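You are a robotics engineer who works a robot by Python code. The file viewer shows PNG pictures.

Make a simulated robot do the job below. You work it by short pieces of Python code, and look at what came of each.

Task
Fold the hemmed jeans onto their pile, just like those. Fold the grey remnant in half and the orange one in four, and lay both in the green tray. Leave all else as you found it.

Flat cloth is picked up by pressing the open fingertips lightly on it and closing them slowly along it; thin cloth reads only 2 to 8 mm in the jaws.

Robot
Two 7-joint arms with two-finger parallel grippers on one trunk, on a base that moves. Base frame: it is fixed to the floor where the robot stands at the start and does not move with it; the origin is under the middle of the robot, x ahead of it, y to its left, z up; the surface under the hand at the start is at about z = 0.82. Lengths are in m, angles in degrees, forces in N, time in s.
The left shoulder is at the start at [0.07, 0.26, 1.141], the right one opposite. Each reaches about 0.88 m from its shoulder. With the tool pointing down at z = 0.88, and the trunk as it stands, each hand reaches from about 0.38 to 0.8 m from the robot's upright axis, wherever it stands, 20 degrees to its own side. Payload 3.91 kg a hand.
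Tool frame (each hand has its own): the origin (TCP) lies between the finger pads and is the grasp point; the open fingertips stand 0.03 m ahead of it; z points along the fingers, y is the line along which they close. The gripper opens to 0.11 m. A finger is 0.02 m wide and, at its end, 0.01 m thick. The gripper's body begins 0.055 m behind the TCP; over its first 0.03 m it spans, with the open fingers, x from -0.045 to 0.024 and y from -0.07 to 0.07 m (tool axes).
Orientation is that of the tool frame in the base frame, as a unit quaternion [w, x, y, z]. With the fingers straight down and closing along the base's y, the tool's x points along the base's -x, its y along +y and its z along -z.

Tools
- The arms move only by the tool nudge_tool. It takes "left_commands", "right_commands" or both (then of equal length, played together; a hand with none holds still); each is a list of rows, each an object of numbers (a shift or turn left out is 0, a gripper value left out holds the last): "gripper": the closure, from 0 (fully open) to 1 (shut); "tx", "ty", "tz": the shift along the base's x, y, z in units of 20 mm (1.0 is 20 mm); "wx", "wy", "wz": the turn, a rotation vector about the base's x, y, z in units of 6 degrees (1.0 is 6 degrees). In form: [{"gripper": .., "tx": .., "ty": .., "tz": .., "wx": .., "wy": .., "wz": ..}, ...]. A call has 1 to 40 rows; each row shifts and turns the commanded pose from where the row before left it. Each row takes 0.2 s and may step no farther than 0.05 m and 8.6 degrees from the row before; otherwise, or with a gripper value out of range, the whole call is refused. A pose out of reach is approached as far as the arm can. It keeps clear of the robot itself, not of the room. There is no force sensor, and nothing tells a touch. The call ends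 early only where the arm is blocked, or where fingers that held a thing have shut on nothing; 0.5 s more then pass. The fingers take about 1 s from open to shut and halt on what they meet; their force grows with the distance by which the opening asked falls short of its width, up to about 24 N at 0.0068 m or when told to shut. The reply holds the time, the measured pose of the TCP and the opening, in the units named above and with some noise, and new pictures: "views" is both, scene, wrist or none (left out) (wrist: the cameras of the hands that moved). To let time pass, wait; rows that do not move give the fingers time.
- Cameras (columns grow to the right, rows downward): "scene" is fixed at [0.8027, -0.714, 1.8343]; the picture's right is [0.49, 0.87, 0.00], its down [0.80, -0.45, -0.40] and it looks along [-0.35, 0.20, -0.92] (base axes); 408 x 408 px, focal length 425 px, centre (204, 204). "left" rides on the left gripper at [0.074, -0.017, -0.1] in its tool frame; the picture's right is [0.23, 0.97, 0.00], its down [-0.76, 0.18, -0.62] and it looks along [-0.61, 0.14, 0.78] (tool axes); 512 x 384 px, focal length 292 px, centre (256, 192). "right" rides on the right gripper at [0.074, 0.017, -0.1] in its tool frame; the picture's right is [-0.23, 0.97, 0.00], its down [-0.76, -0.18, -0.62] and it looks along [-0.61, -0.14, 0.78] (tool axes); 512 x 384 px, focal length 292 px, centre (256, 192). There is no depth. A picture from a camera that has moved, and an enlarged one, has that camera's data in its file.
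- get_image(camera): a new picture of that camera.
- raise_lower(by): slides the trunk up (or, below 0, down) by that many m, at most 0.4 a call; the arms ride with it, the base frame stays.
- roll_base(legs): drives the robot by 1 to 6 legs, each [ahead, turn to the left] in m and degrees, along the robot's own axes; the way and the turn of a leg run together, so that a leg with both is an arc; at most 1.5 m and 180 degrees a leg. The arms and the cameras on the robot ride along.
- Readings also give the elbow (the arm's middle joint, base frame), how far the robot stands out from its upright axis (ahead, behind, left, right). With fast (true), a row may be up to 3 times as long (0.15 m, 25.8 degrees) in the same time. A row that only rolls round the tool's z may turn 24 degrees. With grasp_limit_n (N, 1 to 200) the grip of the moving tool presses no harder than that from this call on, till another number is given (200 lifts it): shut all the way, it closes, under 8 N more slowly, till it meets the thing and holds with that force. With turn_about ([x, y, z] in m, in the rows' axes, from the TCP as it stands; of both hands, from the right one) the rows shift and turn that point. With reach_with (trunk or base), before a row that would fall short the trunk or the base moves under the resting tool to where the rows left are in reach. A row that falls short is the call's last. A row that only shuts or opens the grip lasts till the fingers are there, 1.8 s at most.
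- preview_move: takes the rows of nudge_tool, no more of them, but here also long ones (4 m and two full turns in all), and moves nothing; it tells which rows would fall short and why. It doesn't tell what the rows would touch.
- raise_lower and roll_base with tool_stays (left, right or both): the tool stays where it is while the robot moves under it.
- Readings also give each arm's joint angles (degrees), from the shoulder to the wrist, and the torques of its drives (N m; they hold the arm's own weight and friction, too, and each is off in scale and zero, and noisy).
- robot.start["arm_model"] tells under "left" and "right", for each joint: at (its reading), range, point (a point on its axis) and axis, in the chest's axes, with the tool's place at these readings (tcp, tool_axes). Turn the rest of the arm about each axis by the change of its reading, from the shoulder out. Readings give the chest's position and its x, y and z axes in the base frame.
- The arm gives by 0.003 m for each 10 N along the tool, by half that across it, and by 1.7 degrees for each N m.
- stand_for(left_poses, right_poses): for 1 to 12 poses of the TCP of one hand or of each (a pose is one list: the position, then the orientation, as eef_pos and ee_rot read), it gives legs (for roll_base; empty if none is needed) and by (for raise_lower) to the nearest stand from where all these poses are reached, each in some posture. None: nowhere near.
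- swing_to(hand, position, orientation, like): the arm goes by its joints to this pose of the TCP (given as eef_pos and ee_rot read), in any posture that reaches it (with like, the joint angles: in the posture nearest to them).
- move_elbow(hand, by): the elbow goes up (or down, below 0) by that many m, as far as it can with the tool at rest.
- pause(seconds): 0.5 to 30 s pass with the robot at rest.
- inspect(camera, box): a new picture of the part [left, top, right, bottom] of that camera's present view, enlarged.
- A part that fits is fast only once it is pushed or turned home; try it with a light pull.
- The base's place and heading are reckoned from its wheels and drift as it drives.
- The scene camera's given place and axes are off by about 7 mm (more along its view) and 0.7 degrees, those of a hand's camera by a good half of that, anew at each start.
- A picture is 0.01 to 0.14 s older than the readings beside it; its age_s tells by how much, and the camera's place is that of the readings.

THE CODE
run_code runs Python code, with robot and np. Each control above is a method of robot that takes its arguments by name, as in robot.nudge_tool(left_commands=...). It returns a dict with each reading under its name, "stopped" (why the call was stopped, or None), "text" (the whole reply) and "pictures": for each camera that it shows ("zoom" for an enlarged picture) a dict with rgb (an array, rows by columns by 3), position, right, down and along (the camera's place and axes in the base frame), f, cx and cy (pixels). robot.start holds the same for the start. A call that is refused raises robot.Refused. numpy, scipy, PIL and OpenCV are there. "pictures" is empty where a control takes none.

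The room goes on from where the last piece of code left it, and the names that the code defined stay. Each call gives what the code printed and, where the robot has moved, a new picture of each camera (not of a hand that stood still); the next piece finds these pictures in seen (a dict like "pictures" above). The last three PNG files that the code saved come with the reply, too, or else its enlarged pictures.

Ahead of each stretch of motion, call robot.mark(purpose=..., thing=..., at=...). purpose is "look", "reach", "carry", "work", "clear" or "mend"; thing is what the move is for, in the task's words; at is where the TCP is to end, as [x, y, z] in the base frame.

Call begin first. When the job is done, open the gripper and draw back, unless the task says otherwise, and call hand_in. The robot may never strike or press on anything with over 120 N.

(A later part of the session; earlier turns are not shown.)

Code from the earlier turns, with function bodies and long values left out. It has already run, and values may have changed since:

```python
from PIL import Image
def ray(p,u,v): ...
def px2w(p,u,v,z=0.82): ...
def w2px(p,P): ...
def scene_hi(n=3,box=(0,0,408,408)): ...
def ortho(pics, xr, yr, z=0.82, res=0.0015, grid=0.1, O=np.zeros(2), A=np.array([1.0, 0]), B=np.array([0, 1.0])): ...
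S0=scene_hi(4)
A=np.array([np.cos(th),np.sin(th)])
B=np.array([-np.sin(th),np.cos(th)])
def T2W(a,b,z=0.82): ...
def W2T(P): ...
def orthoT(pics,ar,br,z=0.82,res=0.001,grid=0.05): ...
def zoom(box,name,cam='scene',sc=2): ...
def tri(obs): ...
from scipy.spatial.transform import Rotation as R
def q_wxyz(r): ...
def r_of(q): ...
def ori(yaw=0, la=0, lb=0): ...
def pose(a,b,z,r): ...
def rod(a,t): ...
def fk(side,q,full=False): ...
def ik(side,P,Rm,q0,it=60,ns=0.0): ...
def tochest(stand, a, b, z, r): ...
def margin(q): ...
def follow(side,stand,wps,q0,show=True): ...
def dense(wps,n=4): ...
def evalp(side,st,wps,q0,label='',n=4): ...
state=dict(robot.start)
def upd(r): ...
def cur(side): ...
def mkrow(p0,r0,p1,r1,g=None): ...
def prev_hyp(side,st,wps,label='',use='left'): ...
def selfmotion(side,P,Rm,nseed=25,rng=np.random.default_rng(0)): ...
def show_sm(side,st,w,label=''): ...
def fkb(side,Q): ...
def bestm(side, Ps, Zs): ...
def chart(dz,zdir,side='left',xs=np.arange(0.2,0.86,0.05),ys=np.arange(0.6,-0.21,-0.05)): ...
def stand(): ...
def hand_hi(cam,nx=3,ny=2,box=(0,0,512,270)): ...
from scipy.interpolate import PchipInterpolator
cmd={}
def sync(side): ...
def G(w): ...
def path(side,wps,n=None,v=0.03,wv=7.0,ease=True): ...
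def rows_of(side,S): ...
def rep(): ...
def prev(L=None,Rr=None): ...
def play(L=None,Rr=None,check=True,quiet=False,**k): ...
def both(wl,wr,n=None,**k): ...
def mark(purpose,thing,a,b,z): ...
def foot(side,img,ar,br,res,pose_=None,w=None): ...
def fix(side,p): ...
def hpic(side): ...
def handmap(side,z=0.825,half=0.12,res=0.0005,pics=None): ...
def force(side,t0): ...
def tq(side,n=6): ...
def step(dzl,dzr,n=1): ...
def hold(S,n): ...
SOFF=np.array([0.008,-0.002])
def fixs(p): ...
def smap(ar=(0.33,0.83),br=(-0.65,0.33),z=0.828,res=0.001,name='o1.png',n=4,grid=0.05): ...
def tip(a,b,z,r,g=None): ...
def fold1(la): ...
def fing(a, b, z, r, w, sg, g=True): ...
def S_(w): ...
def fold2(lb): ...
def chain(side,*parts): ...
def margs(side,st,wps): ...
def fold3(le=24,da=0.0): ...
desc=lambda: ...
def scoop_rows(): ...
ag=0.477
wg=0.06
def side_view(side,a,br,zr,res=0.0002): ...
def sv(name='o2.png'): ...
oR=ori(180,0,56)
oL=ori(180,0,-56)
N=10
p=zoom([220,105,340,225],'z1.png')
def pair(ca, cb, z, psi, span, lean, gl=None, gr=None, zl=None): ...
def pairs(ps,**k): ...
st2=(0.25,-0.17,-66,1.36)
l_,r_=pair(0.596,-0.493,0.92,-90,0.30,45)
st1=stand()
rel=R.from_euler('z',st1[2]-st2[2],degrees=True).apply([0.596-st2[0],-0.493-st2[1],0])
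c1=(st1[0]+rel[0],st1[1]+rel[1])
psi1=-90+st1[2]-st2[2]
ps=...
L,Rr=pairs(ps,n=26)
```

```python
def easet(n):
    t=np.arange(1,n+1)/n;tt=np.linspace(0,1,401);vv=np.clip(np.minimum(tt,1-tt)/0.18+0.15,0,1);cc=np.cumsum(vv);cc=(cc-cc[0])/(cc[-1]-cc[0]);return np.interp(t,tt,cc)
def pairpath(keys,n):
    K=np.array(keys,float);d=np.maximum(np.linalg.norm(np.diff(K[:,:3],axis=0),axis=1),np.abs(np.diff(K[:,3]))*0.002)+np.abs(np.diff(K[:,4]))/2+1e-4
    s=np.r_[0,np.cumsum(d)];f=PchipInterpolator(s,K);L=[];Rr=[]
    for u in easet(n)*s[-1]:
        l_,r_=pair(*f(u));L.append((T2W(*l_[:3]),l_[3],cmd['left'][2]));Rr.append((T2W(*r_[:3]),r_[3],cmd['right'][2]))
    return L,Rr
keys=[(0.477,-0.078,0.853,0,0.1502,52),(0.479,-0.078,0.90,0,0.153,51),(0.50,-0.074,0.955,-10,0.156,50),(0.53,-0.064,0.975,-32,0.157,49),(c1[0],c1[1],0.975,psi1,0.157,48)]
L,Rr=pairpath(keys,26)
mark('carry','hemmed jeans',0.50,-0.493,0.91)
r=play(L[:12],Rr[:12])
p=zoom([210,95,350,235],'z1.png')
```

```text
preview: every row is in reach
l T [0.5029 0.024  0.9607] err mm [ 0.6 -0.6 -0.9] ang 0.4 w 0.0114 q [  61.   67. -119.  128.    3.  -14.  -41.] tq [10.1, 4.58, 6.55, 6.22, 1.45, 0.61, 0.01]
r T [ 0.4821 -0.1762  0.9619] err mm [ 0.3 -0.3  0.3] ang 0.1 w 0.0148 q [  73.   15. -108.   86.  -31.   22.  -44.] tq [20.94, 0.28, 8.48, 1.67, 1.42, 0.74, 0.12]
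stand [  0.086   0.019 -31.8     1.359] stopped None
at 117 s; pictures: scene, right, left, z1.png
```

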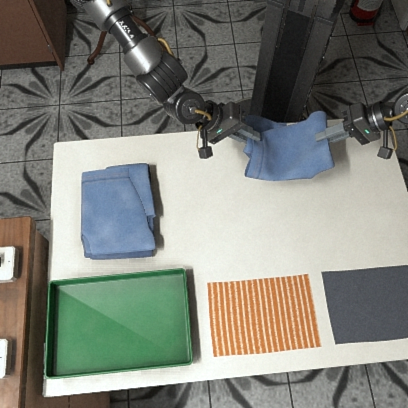

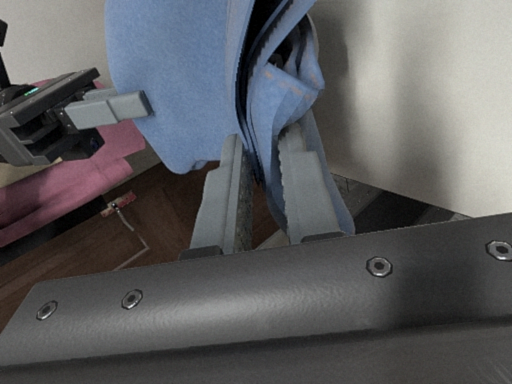

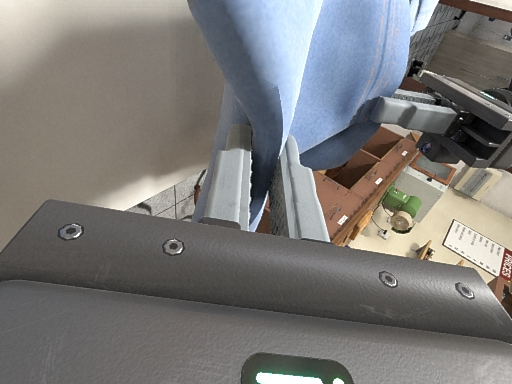

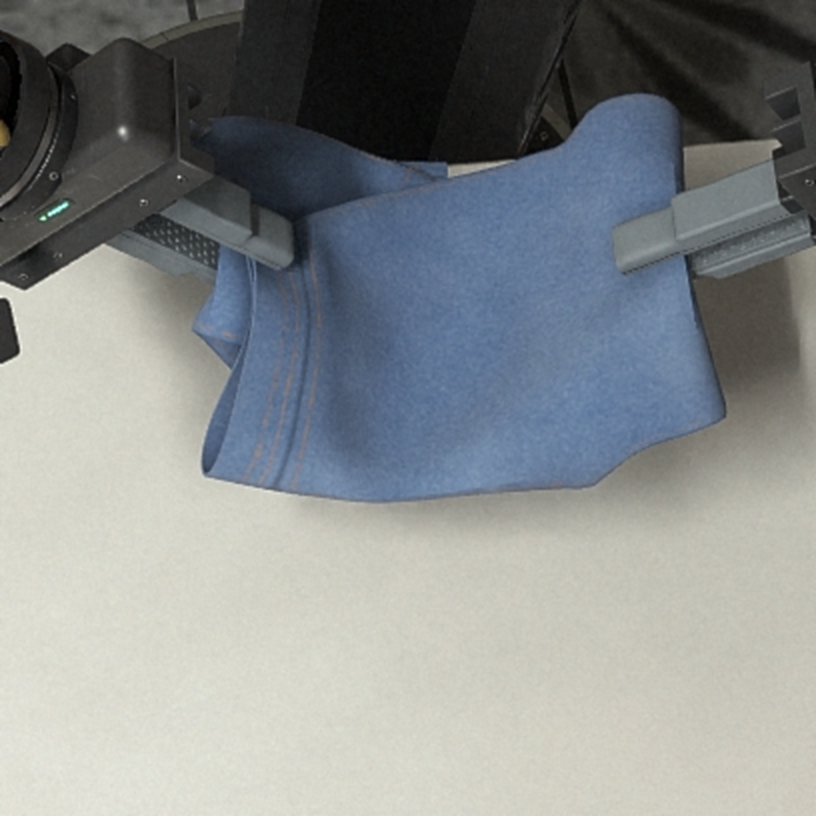

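```python
tl=W2T(cmd['left'][0]+cmd['left'][1].apply([0,0,.03]));tr=W2T(cmd['right'][0]+cmd['right'][1].apply([0,0,.03]))
c=(tl+tr)/2;d=tl-tr;k0=(c[0],c[1],c[2],np.degrees(np.arctan2(-d[0],d[1])),np.linalg.norm(d[:2]),50.3);print(k0)
L,Rr=pairpath([k0,(0.525,-0.066,0.978,-28,0.16,49),(c1[0],c1[1],0.985,psi1,0.163,48)],14)
r=play(L,Rr)
if r and not r['stopped']:
    r=upd(robot.roll_base(legs=[[0.254,-34.2]]));sync('left');sync('right');rep()
    _=smap(ar=(0.35,0.85),br=(-0.75,-0.25),res=0.0006)
```

```text
(np.float64(0.4920856128328723), np.float64(-0.07569845200748744), np.float64(0.9423967225308427), np.float64(-5.8287701994045005), np.float64(0.15533715277741086), 50.3)
preview: every row is in reach
l T [0.64   0.0038 1.0038] err mm [ 0.5 -0.8 -1.3] ang 0.4 w 0.0112 q [  89.   47. -124.   86.  -38.   47.  -66.] tq [19.64, -0.23, 8.56, 0.71, 0.76, 0.79, 0.05]
r T [ 0.4688 -0.1126  1.0046] err mm [ 0.9 -0.5 -0.5] ang 0.2 w 0.0148 q [  65.   15. -101.  117.  -27.  -46.   -1.] tq [16.98, -0.11, 7.81, 3.9, 1.65, 0.12, 0.13]
stand [  0.086   0.019 -31.8     1.36 ] stopped None
l T [ 0.6875 -0.5058  1.0035] err mm [0. 0. 0.] ang 0.0 w 0.0099 q [  89.   47. -124.   86.  -38.   46.  -66.] tq [20.26, -0.53, 8.42, 0.04, 0.65, 0.96, -0.01]
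r T [ 0.4803 -0.501   1.0041] err mm [0. 0. 0.] ang 0.0 w 0.0146 q [  65.   15. -101.  117.  -28.  -46.   -1.] tq [17.13, -0.75, 8.24, 4.05, 1.65, 0.15, 0.13]
stand [  0.244  -0.168 -67.6     1.36 ] stopped None
at 123 s; pictures: scene, right, left, o1.png
```

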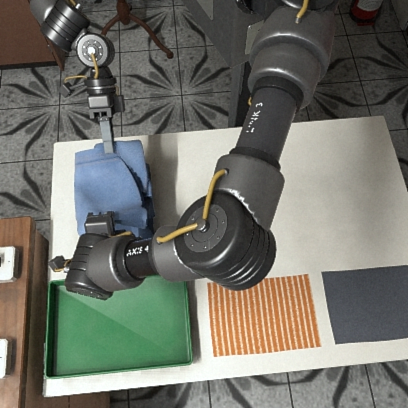

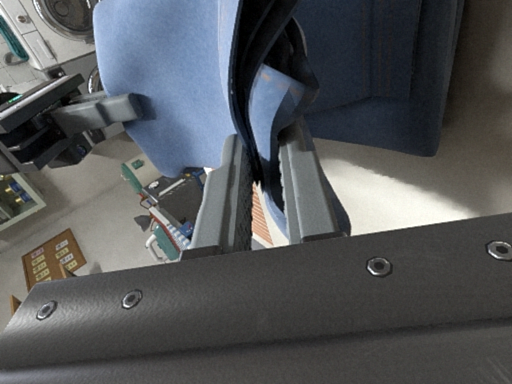

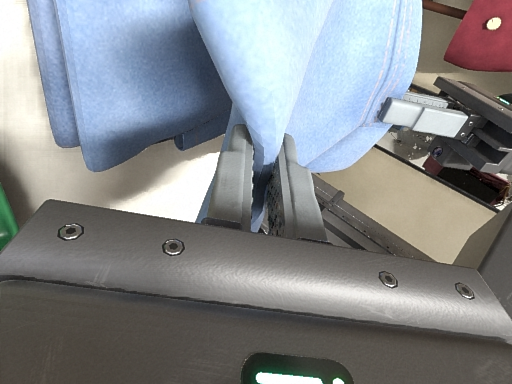

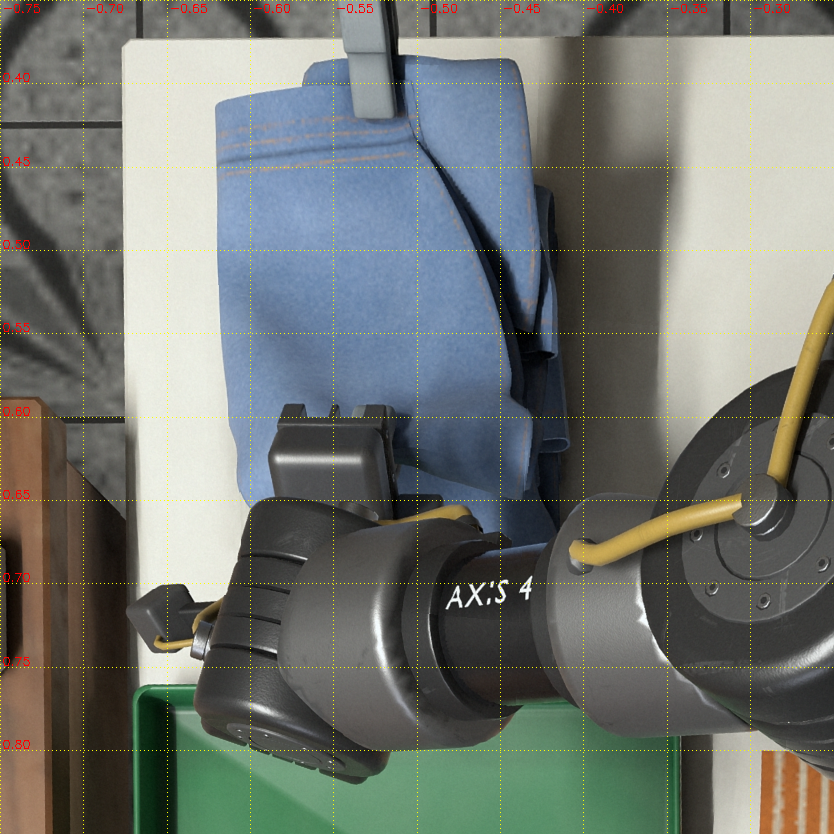

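```python
hl=hpic('left');hr=hpic('right')
i1=orthoT([hl,],(0.42,0.82),(-0.68,-0.28),z=0.86,res=0.0008,grid=0.02);i2=orthoT([hr],(0.42,0.82),(-0.68,-0.28),z=0.86,res=0.0008,grid=0.02)
i3=orthoT([fixs(q) for q in S0],(0.42,0.82),(-0.68,-0.28),z=0.86,res=0.0008,grid=0.02)
Image.fromarray(np.hstack([i1,i2,i3])).save('o1.png')
p3=zoom([100,10,380,220],'z3.png','left',sc=2);p2=zoom([160,0,480,240],'z2.png','right',sc=2)
```

```text
at 127 s; pictures: o1.png, z3.png, z2.png
```

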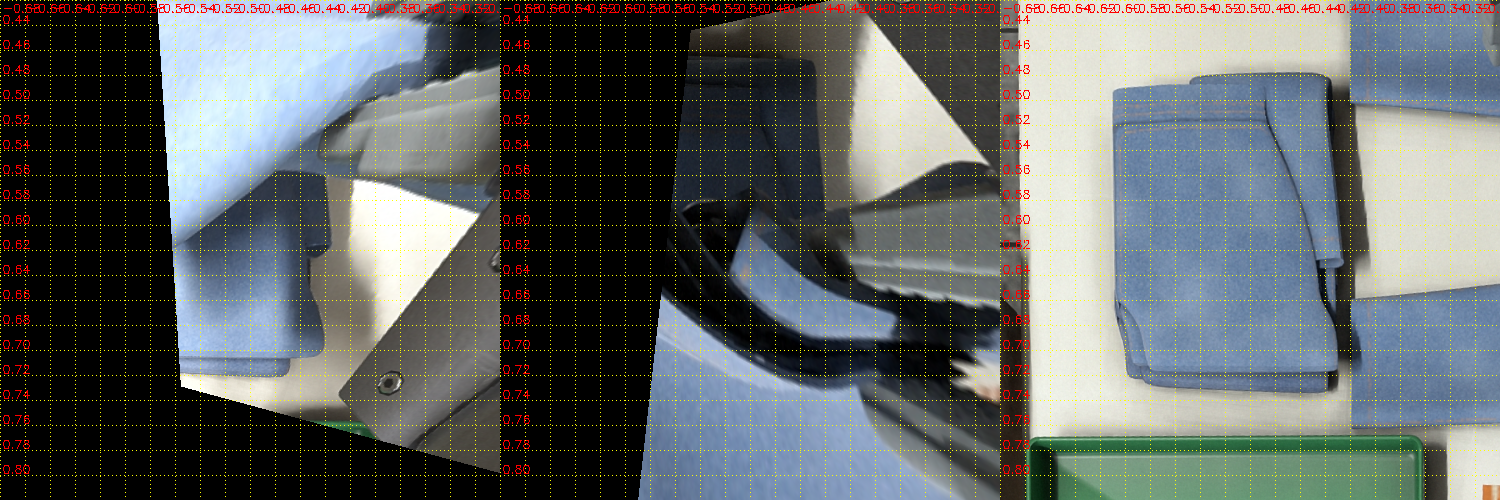

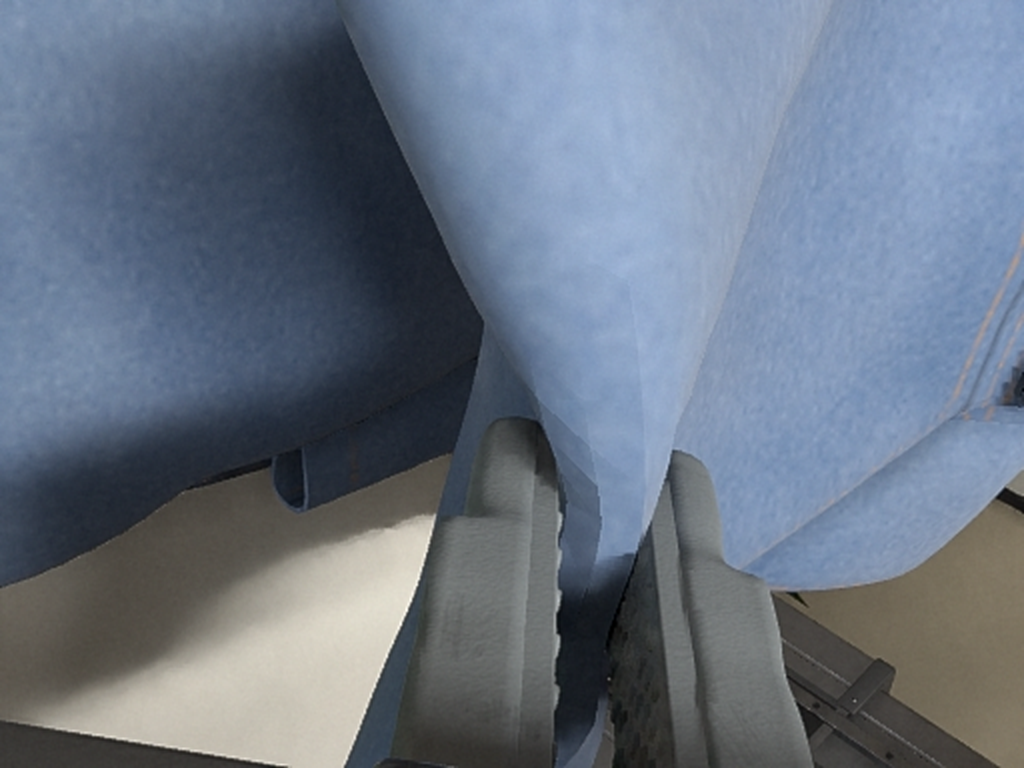

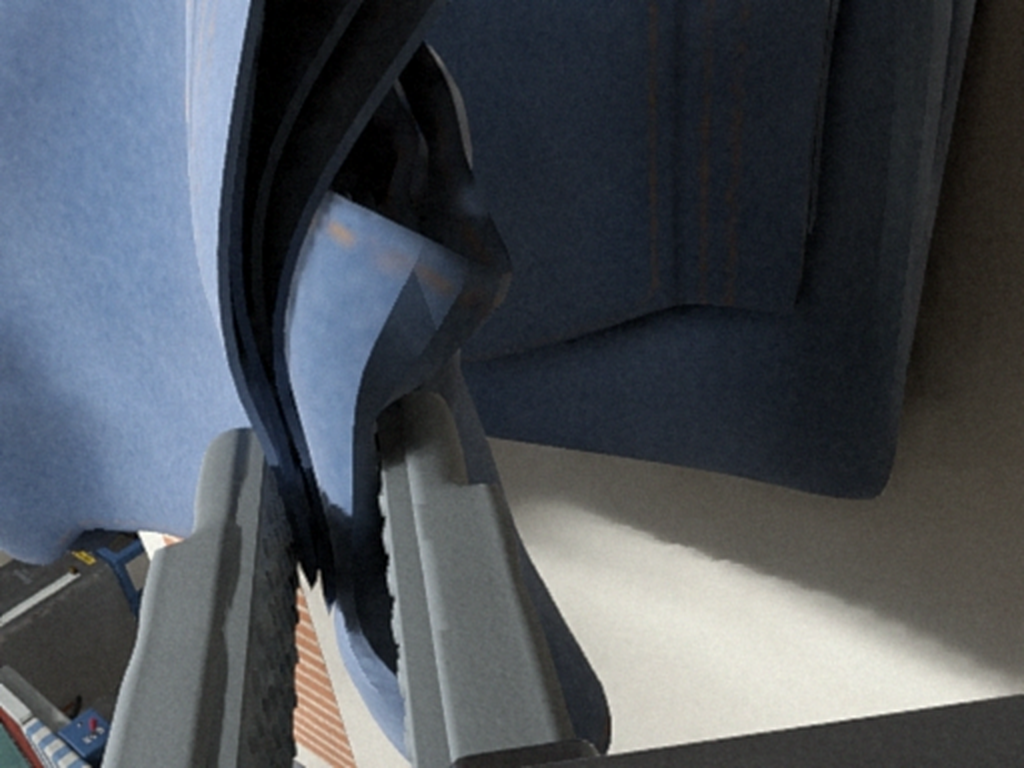

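```python
def curkey(lean):
    tl=W2T(cmd['left'][0]+cmd['left'][1].apply([0,0,.03]));tr=W2T(cmd['right'][0]+cmd['right'][1].apply([0,0,.03]))
    c=(tl+tr)/2;d=tl-tr;return (c[0],c[1],c[2],np.degrees(np.arctan2(-d[0],d[1])),np.linalg.norm(d[:2]),lean)
k0=curkey(48);print(np.round(k0,4))
mark('carry','hemmed jeans',0.48,-0.503,0.915)
L,Rr=pairpath([k0,(0.584,-0.504,0.94,-91.3,0.164,49),(0.584,-0.504,0.894,-91.3,0.165,50)],11)
r=play(L,Rr)
_=smap(ar=(0.35,0.85),br=(-0.75,-0.25),z=0.88,res=0.0006)
```

```text
[  0.5839  -0.5034   0.9837 -91.3265   0.1626  48.    ]
preview: every row is in reach
l T [ 0.6896 -0.5044  0.9151] err mm [0.1 2.  1.8] ang 0.4 w 0.0099 q [  76.   41. -125.   71.  -31.   51.  -72.] tq [18.38, 0.92, 6.61, 0.86, 0.53, 0.47, 0.0]
r T [ 0.4771 -0.4996  0.9167] err mm [-1.5  2.   3.4] ang 0.5 w 0.0146 q [  53.   17. -106.  105.   -6.  -39.  -25.] tq [13.0, -0.53, 5.47, 3.47, 0.88, 0.21, 0.11]
stand [  0.244  -0.168 -67.6     1.361] stopped None
at 130 s; pictures: scene, right, left, o1.png
```

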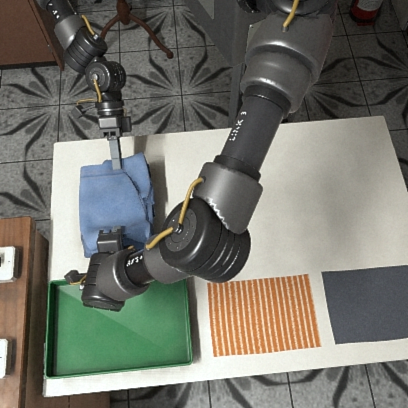

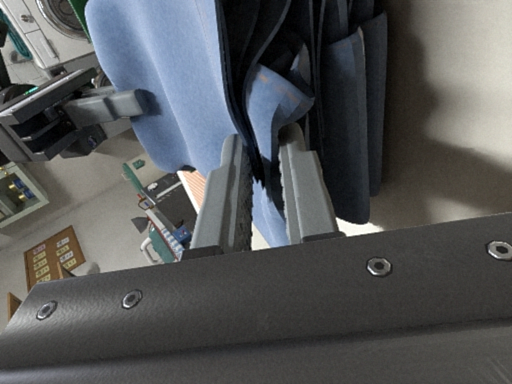

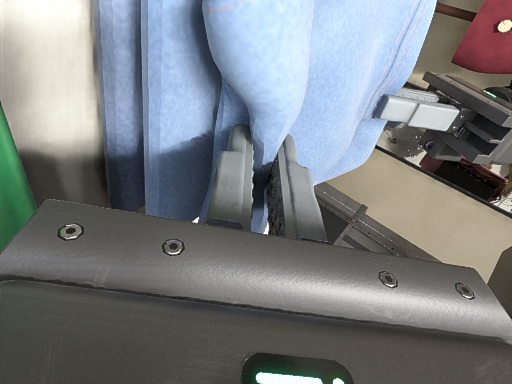

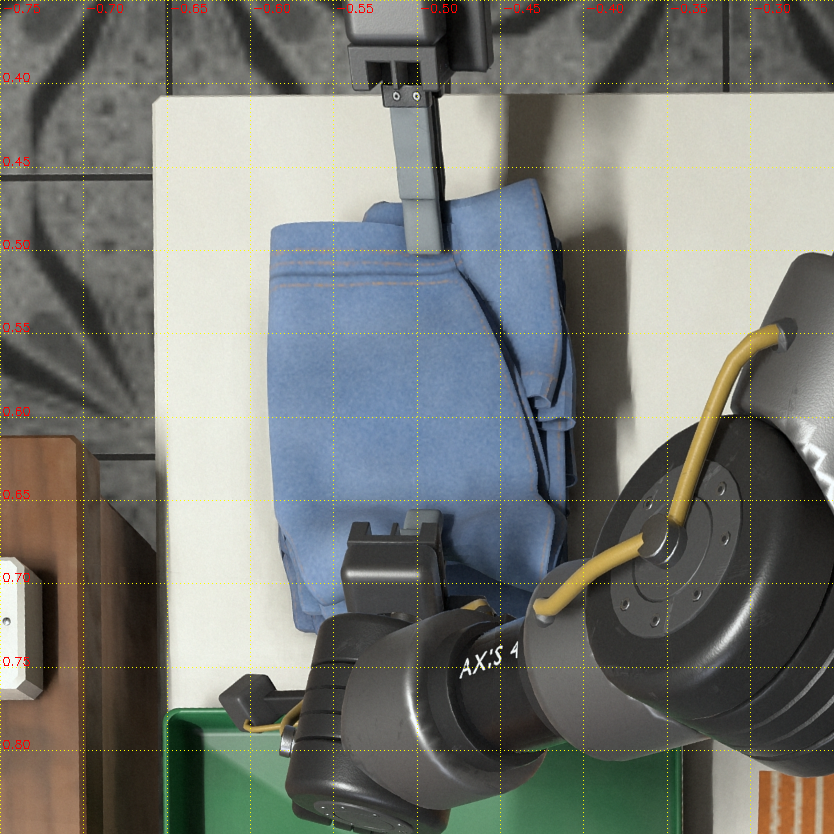

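```python
mark('clear','hemmed jeans',0.41,-0.50,0.96)
def lowtip(side,sg):
    p_,r_,g_=cmd[side];return W2T(p_+r_.apply([0,sg*state[side+'_width']/2,0.03]))
tl=lowtip('left',-1);tr=lowtip('right',1);rl=cmd['left'][1];rr_=cmd['right'][1];print(tl,tr)
L=[];Rr=[]
for k in range(1,5):
    w=0.012+0.036*k/4;dz=0.004*min(1,k/2)
    L.append(S_(fing(tl[0],tl[1],tl[2]+dz,rl,max(w,.02),-1)));Rr.append(S_(fing(tr[0],tr[1],tr[2]+dz,rr_,max(w,.024),1)))
w=0.048
L=chain('left',lambda:L,lambda:path('left',[fing(tl[0]+0.03,tl[1],tl[2]+0.003,rl,w,-1),fing(tl[0]+0.06,tl[1],tl[2]+0.003,rl,w,-1),fing(tl[0]+0.075,tl[1],tl[2]+0.03,rl,w,-1)],n=11))
Rr=chain('right',lambda:Rr,lambda:path('right',[fing(tr[0]-0.025,tr[1],tr[2]+0.003,rr_,w,1),fing(tr[0]-0.052,tr[1],tr[2]+0.003,rr_,w,1),fing(tr[0]-0.068,tr[1],tr[2]+0.03,rr_,w,1)],n=11))
r=play(L,Rr,grasp_limit_n=200)
_=smap(ar=(0.35,0.85),br=(-0.75,-0.25),z=0.885,res=0.0006)
```

```text
[ 0.66965974 -0.50594389  0.89020808] [ 0.49683009 -0.50202184  0.88840788]
preview: every row is in reach
l T [ 0.7522 -0.5047  0.9581] err mm [0.  1.5 0.2] ang 0.3 w 0.0484 q [  83.   42. -130.   66.  -35.   61.  -76.] tq [20.16, 0.36, 5.98, -1.04, 0.33, 0.98, 0.0]
r T [ 0.4205 -0.5006  0.956 ] err mm [-0.8  1.2 -0.1] ang 0.2 w 0.0484 q [  56.   25. -106.  119.   -8.  -44.  -24.] tq [14.98, 0.51, 6.78, 4.99, 1.28, 0.35, 0.17]
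stand [  0.244  -0.168 -67.6     1.36 ] stopped None
at 134 s; pictures: scene, right, left, o1.png
```

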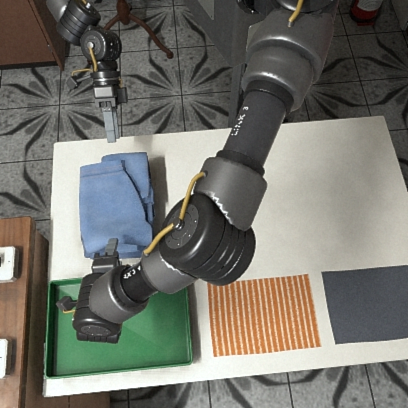

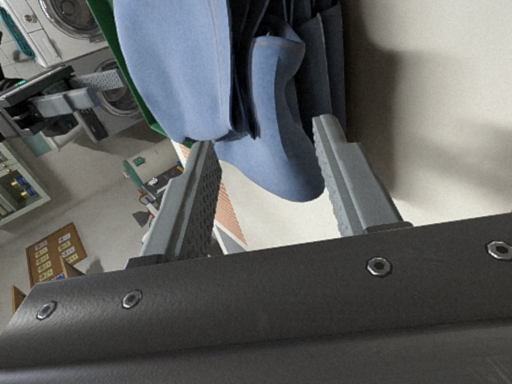

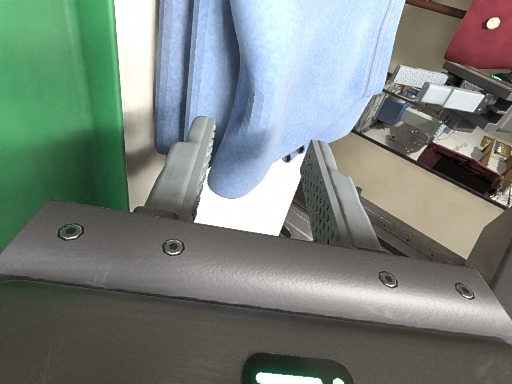

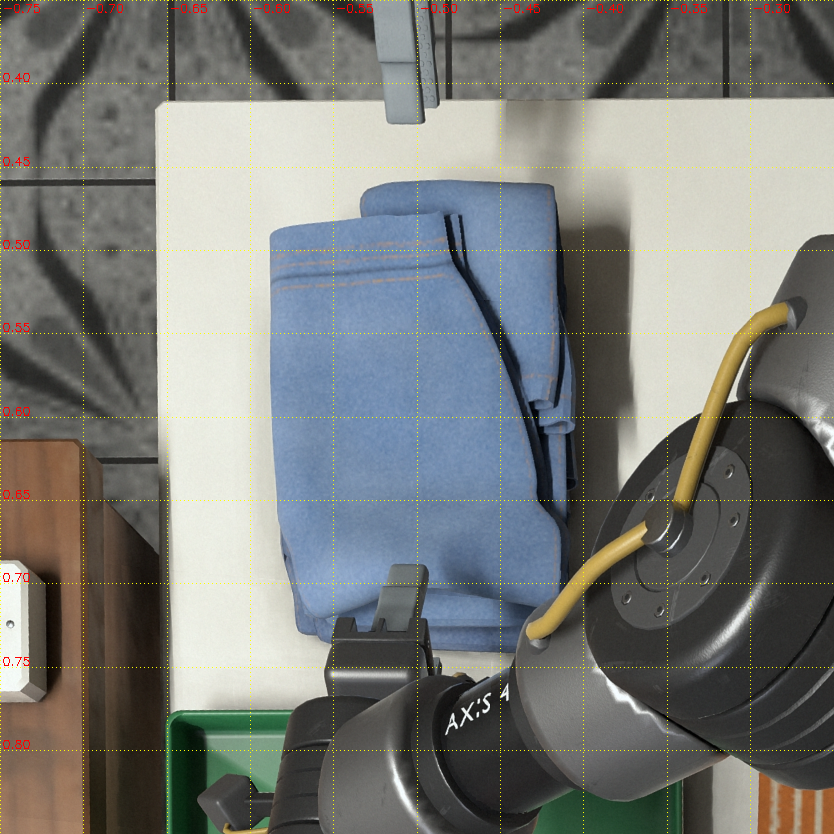

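```python
p3=zoom([110,0,410,225],'z3.png','left',sc=2);p2=zoom([100,0,400,225],'z2.png','right',sc=2);p=zoom([60,140,185,265],'z1.png')
```

```text
at 134 s; pictures: z3.png, z2.png, z1.png
```

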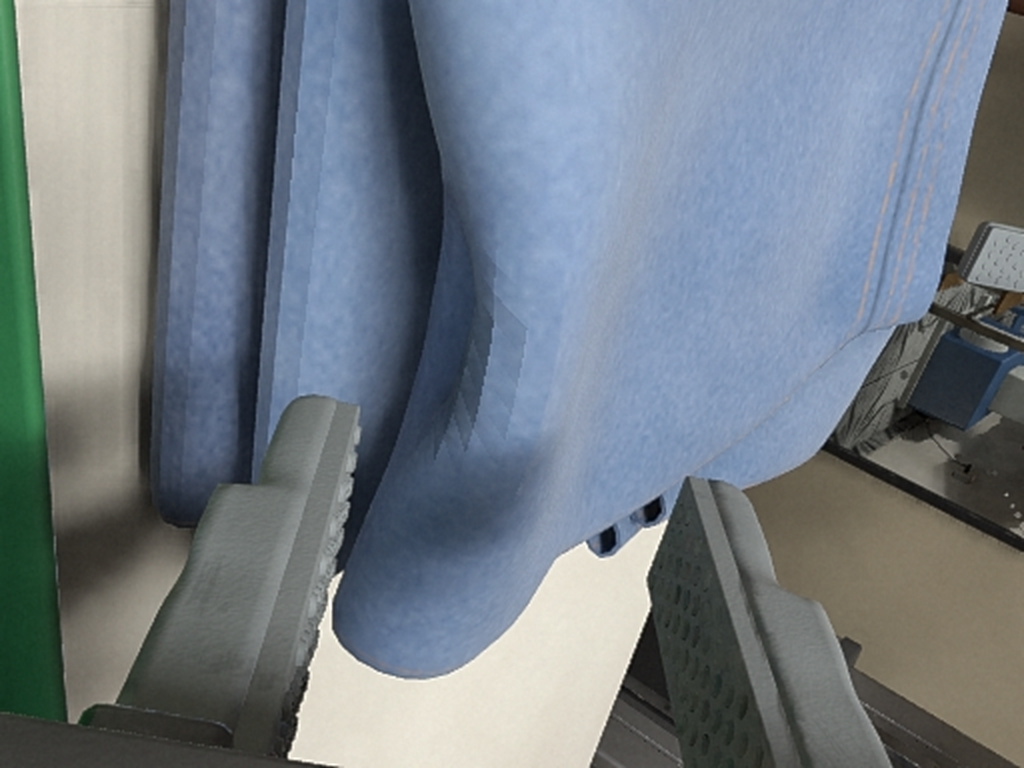

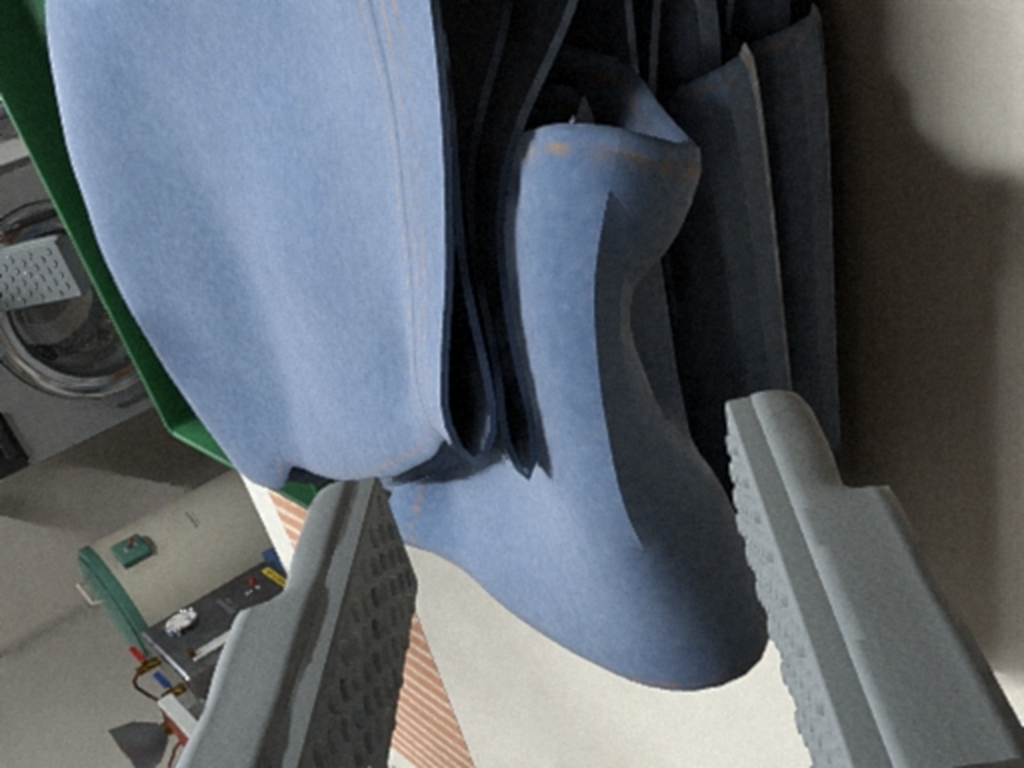

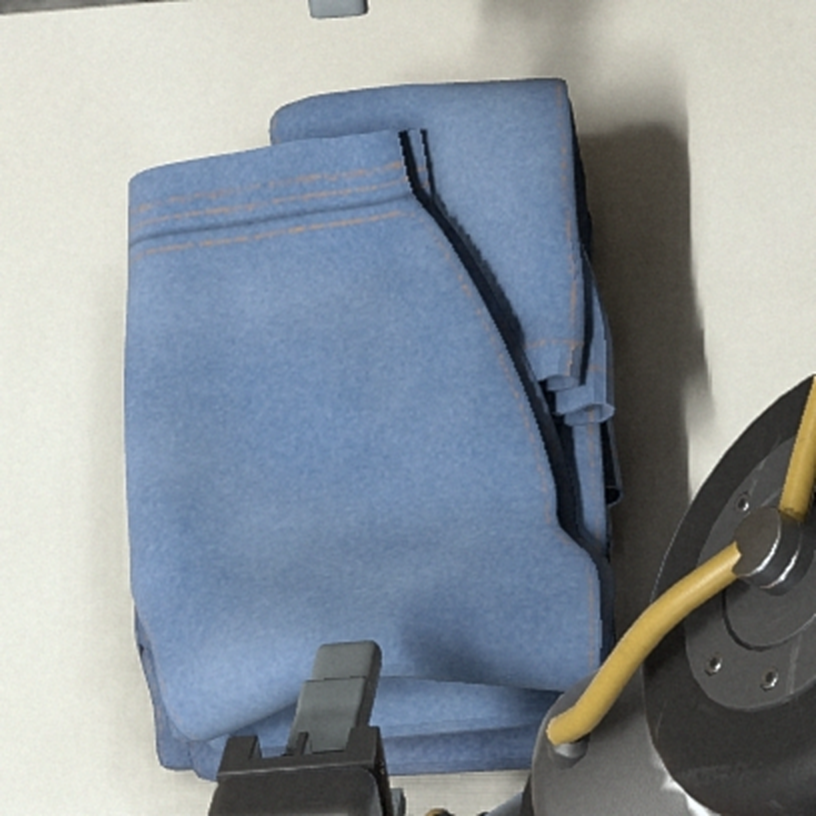

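```python
def fixs2(p,off):
    p=dict(p);p['position']=np.array(p['position'])+np.r_[off[0]*A+off[1]*B,0];return p
ps_=fixs2(p,SOFF+[-0.012,-0.012]);pr2=fix('right',p2);pl2=fix('left',p3)
for n,obs in dict(waist_outer=[(ps_,403/2,132/2),(pr2,445/2,440/2)],hem_top=[(ps_,583/2,380/2),(pl2,660/2,522/2)],hem_low=[(ps_,612/2,412/2),(pl2,605/2,552/2)],
     far_right=[(ps_,600/2,680/2),(pl2,370/2,660/2)],near_right=[(ps_,565/2,80/2),(pr2,700/2,685/2)],near_left=[(ps_,272/2,112/2),(pr2,680/2,145/2)],
     pile_hem=[(ps_,620/2,497/2)]).items():
    if len(obs)>1:
        X,e=tri(obs);print(n,(W2T(X)+[0.012,0.012,0]).round(3),e)
```

```text
waist_outer [ 0.505 -0.479  0.926] [array([-4.8,  2.4]), array([4.4, 9.5])]
hem_top [ 0.598 -0.416  0.901] [array([-2. , -1.5]), array([-2.3,  1.8])]
hem_low [ 0.61  -0.406  0.893] [array([-0.2, -0.2]), array([-0.2,  0.2])]
far_right [ 0.713 -0.414  0.894] [array([-0.2, -0.4]), array([-0.5,  0.4])]
near_right [ 0.473 -0.417  0.902] [array([-1.1,  1.1]), array([1. , 2.6])]
near_left [ 0.468 -0.528  0.891] [array([ 4.7, -1.7]), array([ -4.9, -12.7])]
at 134 s; pictures: none, as the robot has not moved
```

```python
mark('work','hemmed jeans',0.50,-0.503,0.94)
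bl=tl[1];br_=tr[1]
L,Rr=both([fing(0.715,bl,0.945,rl,w,-1),fing(0.668,bl,0.948,rl,w,-1),fing(0.658,bl,0.92,rl,w,-1),fing(0.662,bl,0.894,rl,w,-1)],
          [fing(0.455,br_,0.948,rr_,w,1),fing(0.502,br_,0.953,rr_,w,1),fing(0.513,br_,0.928,rr_,w,1),fing(0.510,br_,0.902,rr_,w,1)],n=14)
r=play(L,Rr)
p3=zoom([60,0,360,225],'z3.png','left',sc=2);p2=zoom([160,0,460,225],'z2.png','right',sc=2)
```

```text
preview: every row is in reach
l T [ 0.6693 -0.5049  0.9318] err mm [-0.3  1.2  0.1] ang 0.4 w 0.0481 q [  78.   42. -122.   78.  -33.   47.  -69.] tq [19.28, 1.4, 7.18, 0.61, 0.54, 0.52, 0.07]
r T [ 0.5024 -0.4998  0.9415] err mm [-0.   2.   1.8] ang 0.3 w 0.0476 q [  57.   13. -105.  105.  -11.  -40.  -18.] tq [14.32, 0.49, 5.57, 3.14, 0.69, 0.06, 0.1]
stand [  0.244  -0.168 -67.6     1.361] stopped None
at 137 s; pictures: scene, right, left, z3.png, z2.png
```

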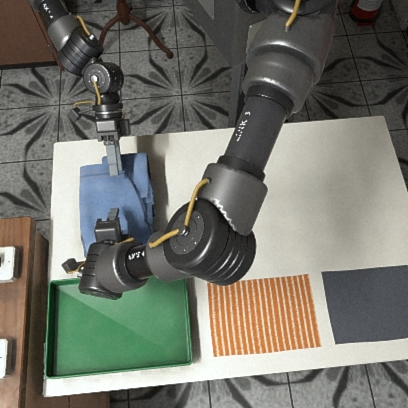

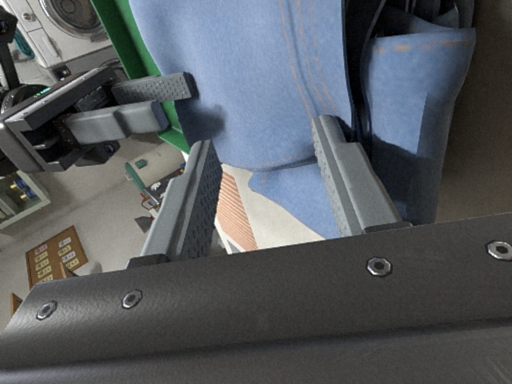

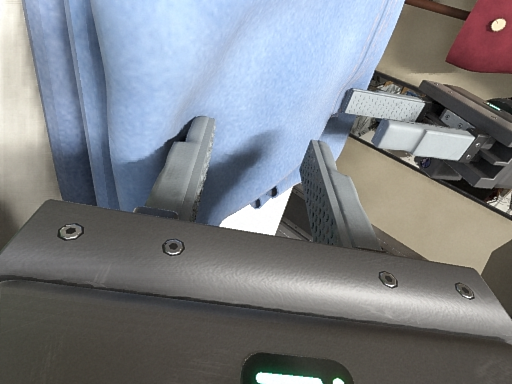

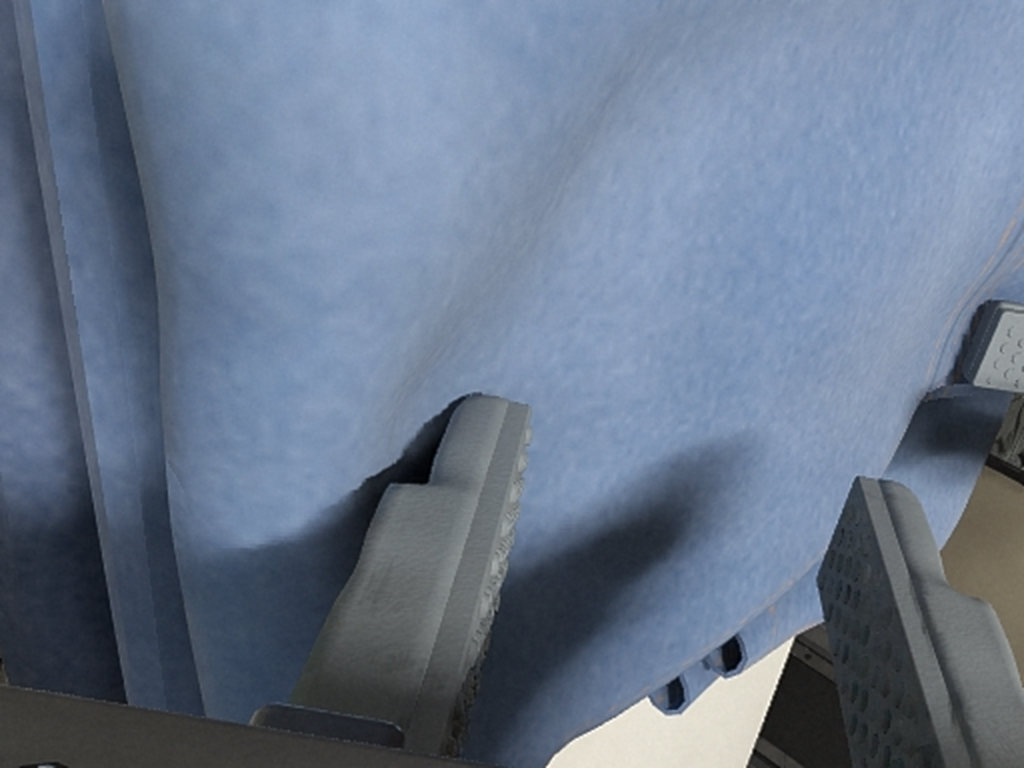

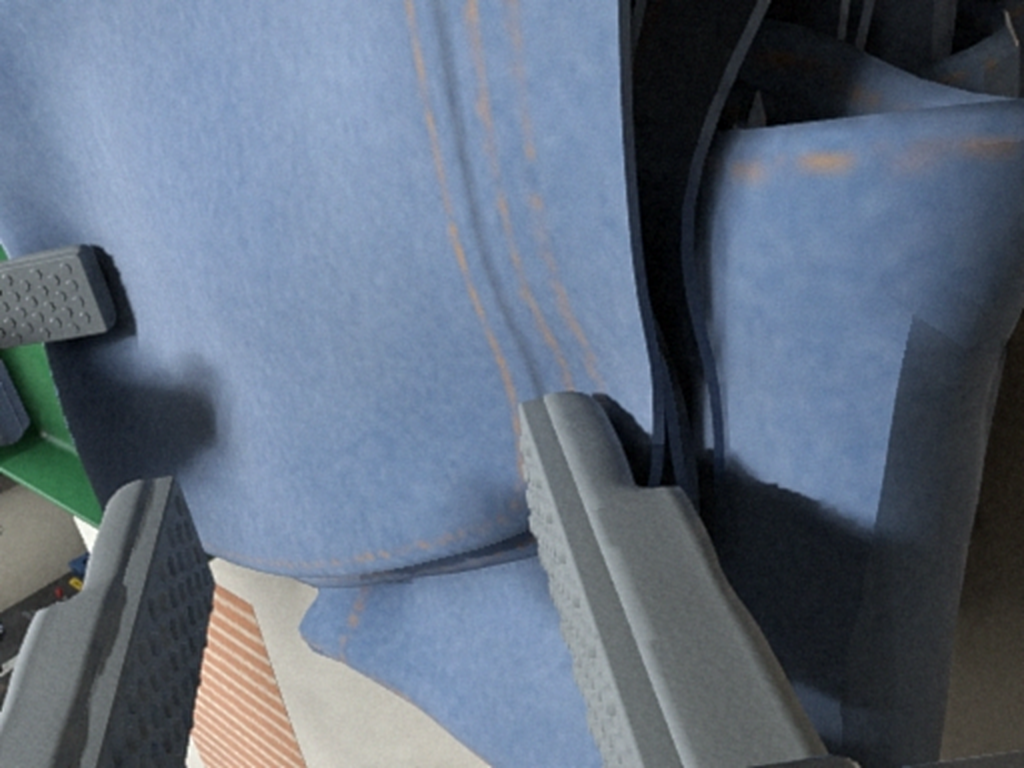

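```python
def mq(side,st,wps):
    Ps=[];Zs=[];Rs=[]
    for w_ in wps:
        P,Rm=tochest(st,*w_[:4]);Ps.append(P);Zs.append(Rm[:,2]);Rs.append(Rm)
    mg,Q=bestm(side,np.array(Ps),np.array(Zs));out=[]
    for m_,q,Rm in zip(mg,Q,Rs):
        q=q.copy();q[6]=0;p0,R0=fk(side,q);q[6]=10;p1,R1=fk(side,q)
        an=lambda Ra:np.degrees(np.arctan2(Ra[:,0]@R0[:,1],Ra[:,0]@R0[:,0]))
        out.append('%d/%d'%(m_,an(Rm)*np.sign(an(R1))))
    return out
for cz in(1.24,1.30):
 for a0,b0 in[(0.34,-0.11),(0.34,-0.15)]:
  for h in(25,32,39):
    st=(a0,b0,h,cz)
    print(st,'L',mq('left',st,[tip(0.815,0.222,0.822,ori(0,la)) for la in(10,20)]),'R',mq('right',st,[tip(0.951,0.222,0.822,ori(180,la)) for la in(10,20)]))
for cz in(1.24,1.30,1.36):
  for h in(-20,-28,-36):
    st=(0.34,-0.12,h,cz);pts=[(0.82,1.10,10),(0.96,0.95,15),(0.83,0.83,30)]
    print(st,'L',mq('left',st,[tip(a,-0.378,z,ori(-90,la)) for a,z,la in pts]),'R',mq('right',st,[tip(a,-0.514,z,ori(90,la)) for a,z,la in pts]))
```

```text
(0.34, -0.11, 25, 1.24) L ['27/140', '29/137'] R ['-99/-6', '1/-91']
(0.34, -0.11, 32, 1.24) L ['24/135', '30/132'] R ['10/-93', '12/-65']
(0.34, -0.11, 39, 1.24) L ['16/118', '24/121'] R ['18/-60', '18/4']
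(0.34, -0.15, 25, 1.24) L ['27/134', '31/131'] R ['-99/-3', '-99/4']
(0.34, -0.15, 32, 1.24) L ['27/130', '32/127'] R ['-99/-6', '1/-125']
(0.34, -0.15, 39, 1.24) L ['19/118', '27/116'] R ['14/-83', '16/-60']
(0.34, -0.11, 25, 1.3) L ['27/134', '35/129'] R ['-99/-8', '-99/2']
(0.34, -0.11, 32, 1.3) L ['25/124', '31/125'] R ['5/-119', '11/-91']
(0.34, -0.11, 39, 1.3) L ['16/104', '24/107'] R ['19/-71', '21/-64']
(0.34, -0.15, 25, 1.3) L ['27/125', '36/124'] R ['-99/-6', '-99/4']
(0.34, -0.15, 32, 1.3) L ['27/119', '35/120'] R ['-99/-5', '-99/-3']
(0.34, -0.15, 39, 1.3) L ['18/99', '27/102'] R ['10/-108', '14/-81']
(0.34, -0.12, -20, 1.24) L ['5/105', '3/35', '0/109'] R ['18/50', '26/34', '37/32']
(0.34, -0.12, -28, 1.24) L ['14/119', '14/98', '6/124'] R ['21/46', '16/31', '37/28']
(0.34, -0.12, -36, 1.24) L ['18/125', '18/106', '11/137'] R ['23/40', '-99/33', '38/23']
(0.34, -0.12, -20, 1.3) L ['5/108', '5/24', '7/64'] R ['21/51', '27/32', '45/23']
(0.34, -0.12, -28, 1.3) L ['14/121', '15/90', '7/117'] R ['23/47', '16/-41', '44/19']
(0.34, -0.12, -36, 1.3) L ['19/127', '18/105', '12/131'] R ['24/42', '-99/25', '37/9']
(0.34, -0.12, -20, 1.36) L ['5/108', '6/0', '8/47'] R ['23/51', '28/22', '51/9']
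(0.34, -0.12, -28, 1.36) L ['14/121', '14/80', '17/53'] R ['25/47', '15/-55', '46/0']
(0.34, -0.12, -36, 1.36) L ['18/127', '19/97', '12/123'] R ['25/41', '-99/24', '35/-6']
at 137 s; pictures: none, as the robot has not moved
```

```python
st=(0.341,-0.144,14,1.30)
print('L',mq('left',st,[tip(0.951,0.0,0.822,ori(180,la)) for la in(0,8,15)]),'R',mq('right',st,[tip(0.815,0.0,0.822,ori(180,la)) for la in(20,30)]))
mark('clear','hemmed jeans',0.48,-0.50,1.04)
L,Rr=both([fing(0.668,bl,0.935,rl,w,-1),tip(0.67,-0.49,1.02,ori(92,-22),G(0.04))],[fing(0.505,br_,0.94,rr_,w,1),tip(0.48,-0.51,1.02,ori(92,22),G(0.04))],n=9)
r=play(L,Rr,quiet=True)
_=smap(ar=(0.35,0.85),br=(-0.75,-0.25),z=0.89,res=0.0006,name='o2.png')
if r:
    mark('reach','grey remnant',0.815,0.0,0.95)
    r=upd(robot.roll_base(legs=[[0,80.5],[0.10,0]]));sync('left');sync('right');rep()
```

```text
L ['6/-127', '12/-99', '18/-62'] R ['10/20', '7/27']
preview: every row is in reach
l T [0.7284 0.2332 1.047 ] err mm [0. 0. 0.] ang 0.0 w 0.0393 q [ 102.   48. -124.  108.  -51.   18.  -50.] tq [18.11, -2.45, 8.71, 0.83, 0.51, 0.52, 0.03]
r T [0.7141 0.0194 1.0477] err mm [0. 0. 0.] ang 0.0 w 0.0403 q [ 85.   0. -98. 112. -67. -22.  38.] tq [18.61, -0.24, 8.2, 1.13, 0.71, -0.25, 0.14]
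stand [ 0.345 -0.148 13.4    1.361] stopped None
at 144 s; pictures: scene, right, left, o2.png
```

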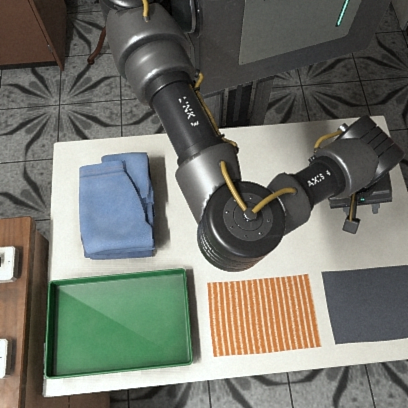

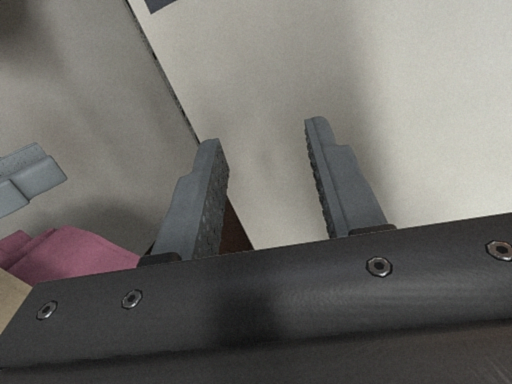

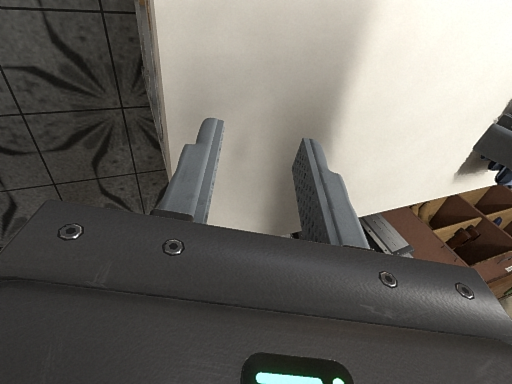

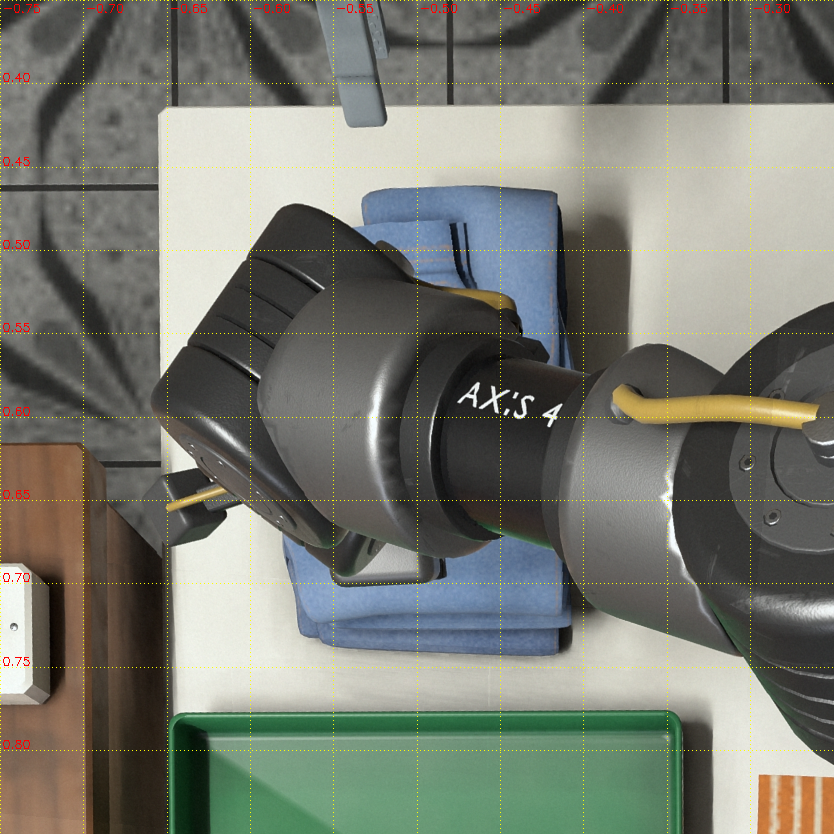

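```python
p=zoom([60,140,185,265],'z1.png')
hl=hpic('left');hr=hpic('right')
Image.fromarray(np.hstack([orthoT([hl],(0.3,0.9),(-0.2,0.35),z=0.821,res=0.001),orthoT([hr],(0.3,0.9),(-0.2,0.35),z=0.821,res=0.001)])).save('o1.png')
p=zoom([170,0,408,238],'z2.png')
for cz in(1.22,1.26,1.30):
  st=(0.345,-0.148,13.4,cz)
  print(cz,'L',mq('left',st,[tip(0.951,0.0,0.822,ori(180,la)) for la in(0,8,15)]),'R',mq('right',st,[tip(0.815,0.0,0.822,ori(180,la)) for la in(20,30)]))
```

```text
1.22 L ['8/-96', '16/-40', '20/-33'] R ['8/29', '4/37']
1.26 L ['8/-107', '15/-50', '20/-43'] R ['8/25', '6/-61']
1.3 L ['8/-121', '13/-89', '20/-54'] R ['9/15', '8/-43']
at 144 s; pictures: z1.png, o1.png, z2.png
```

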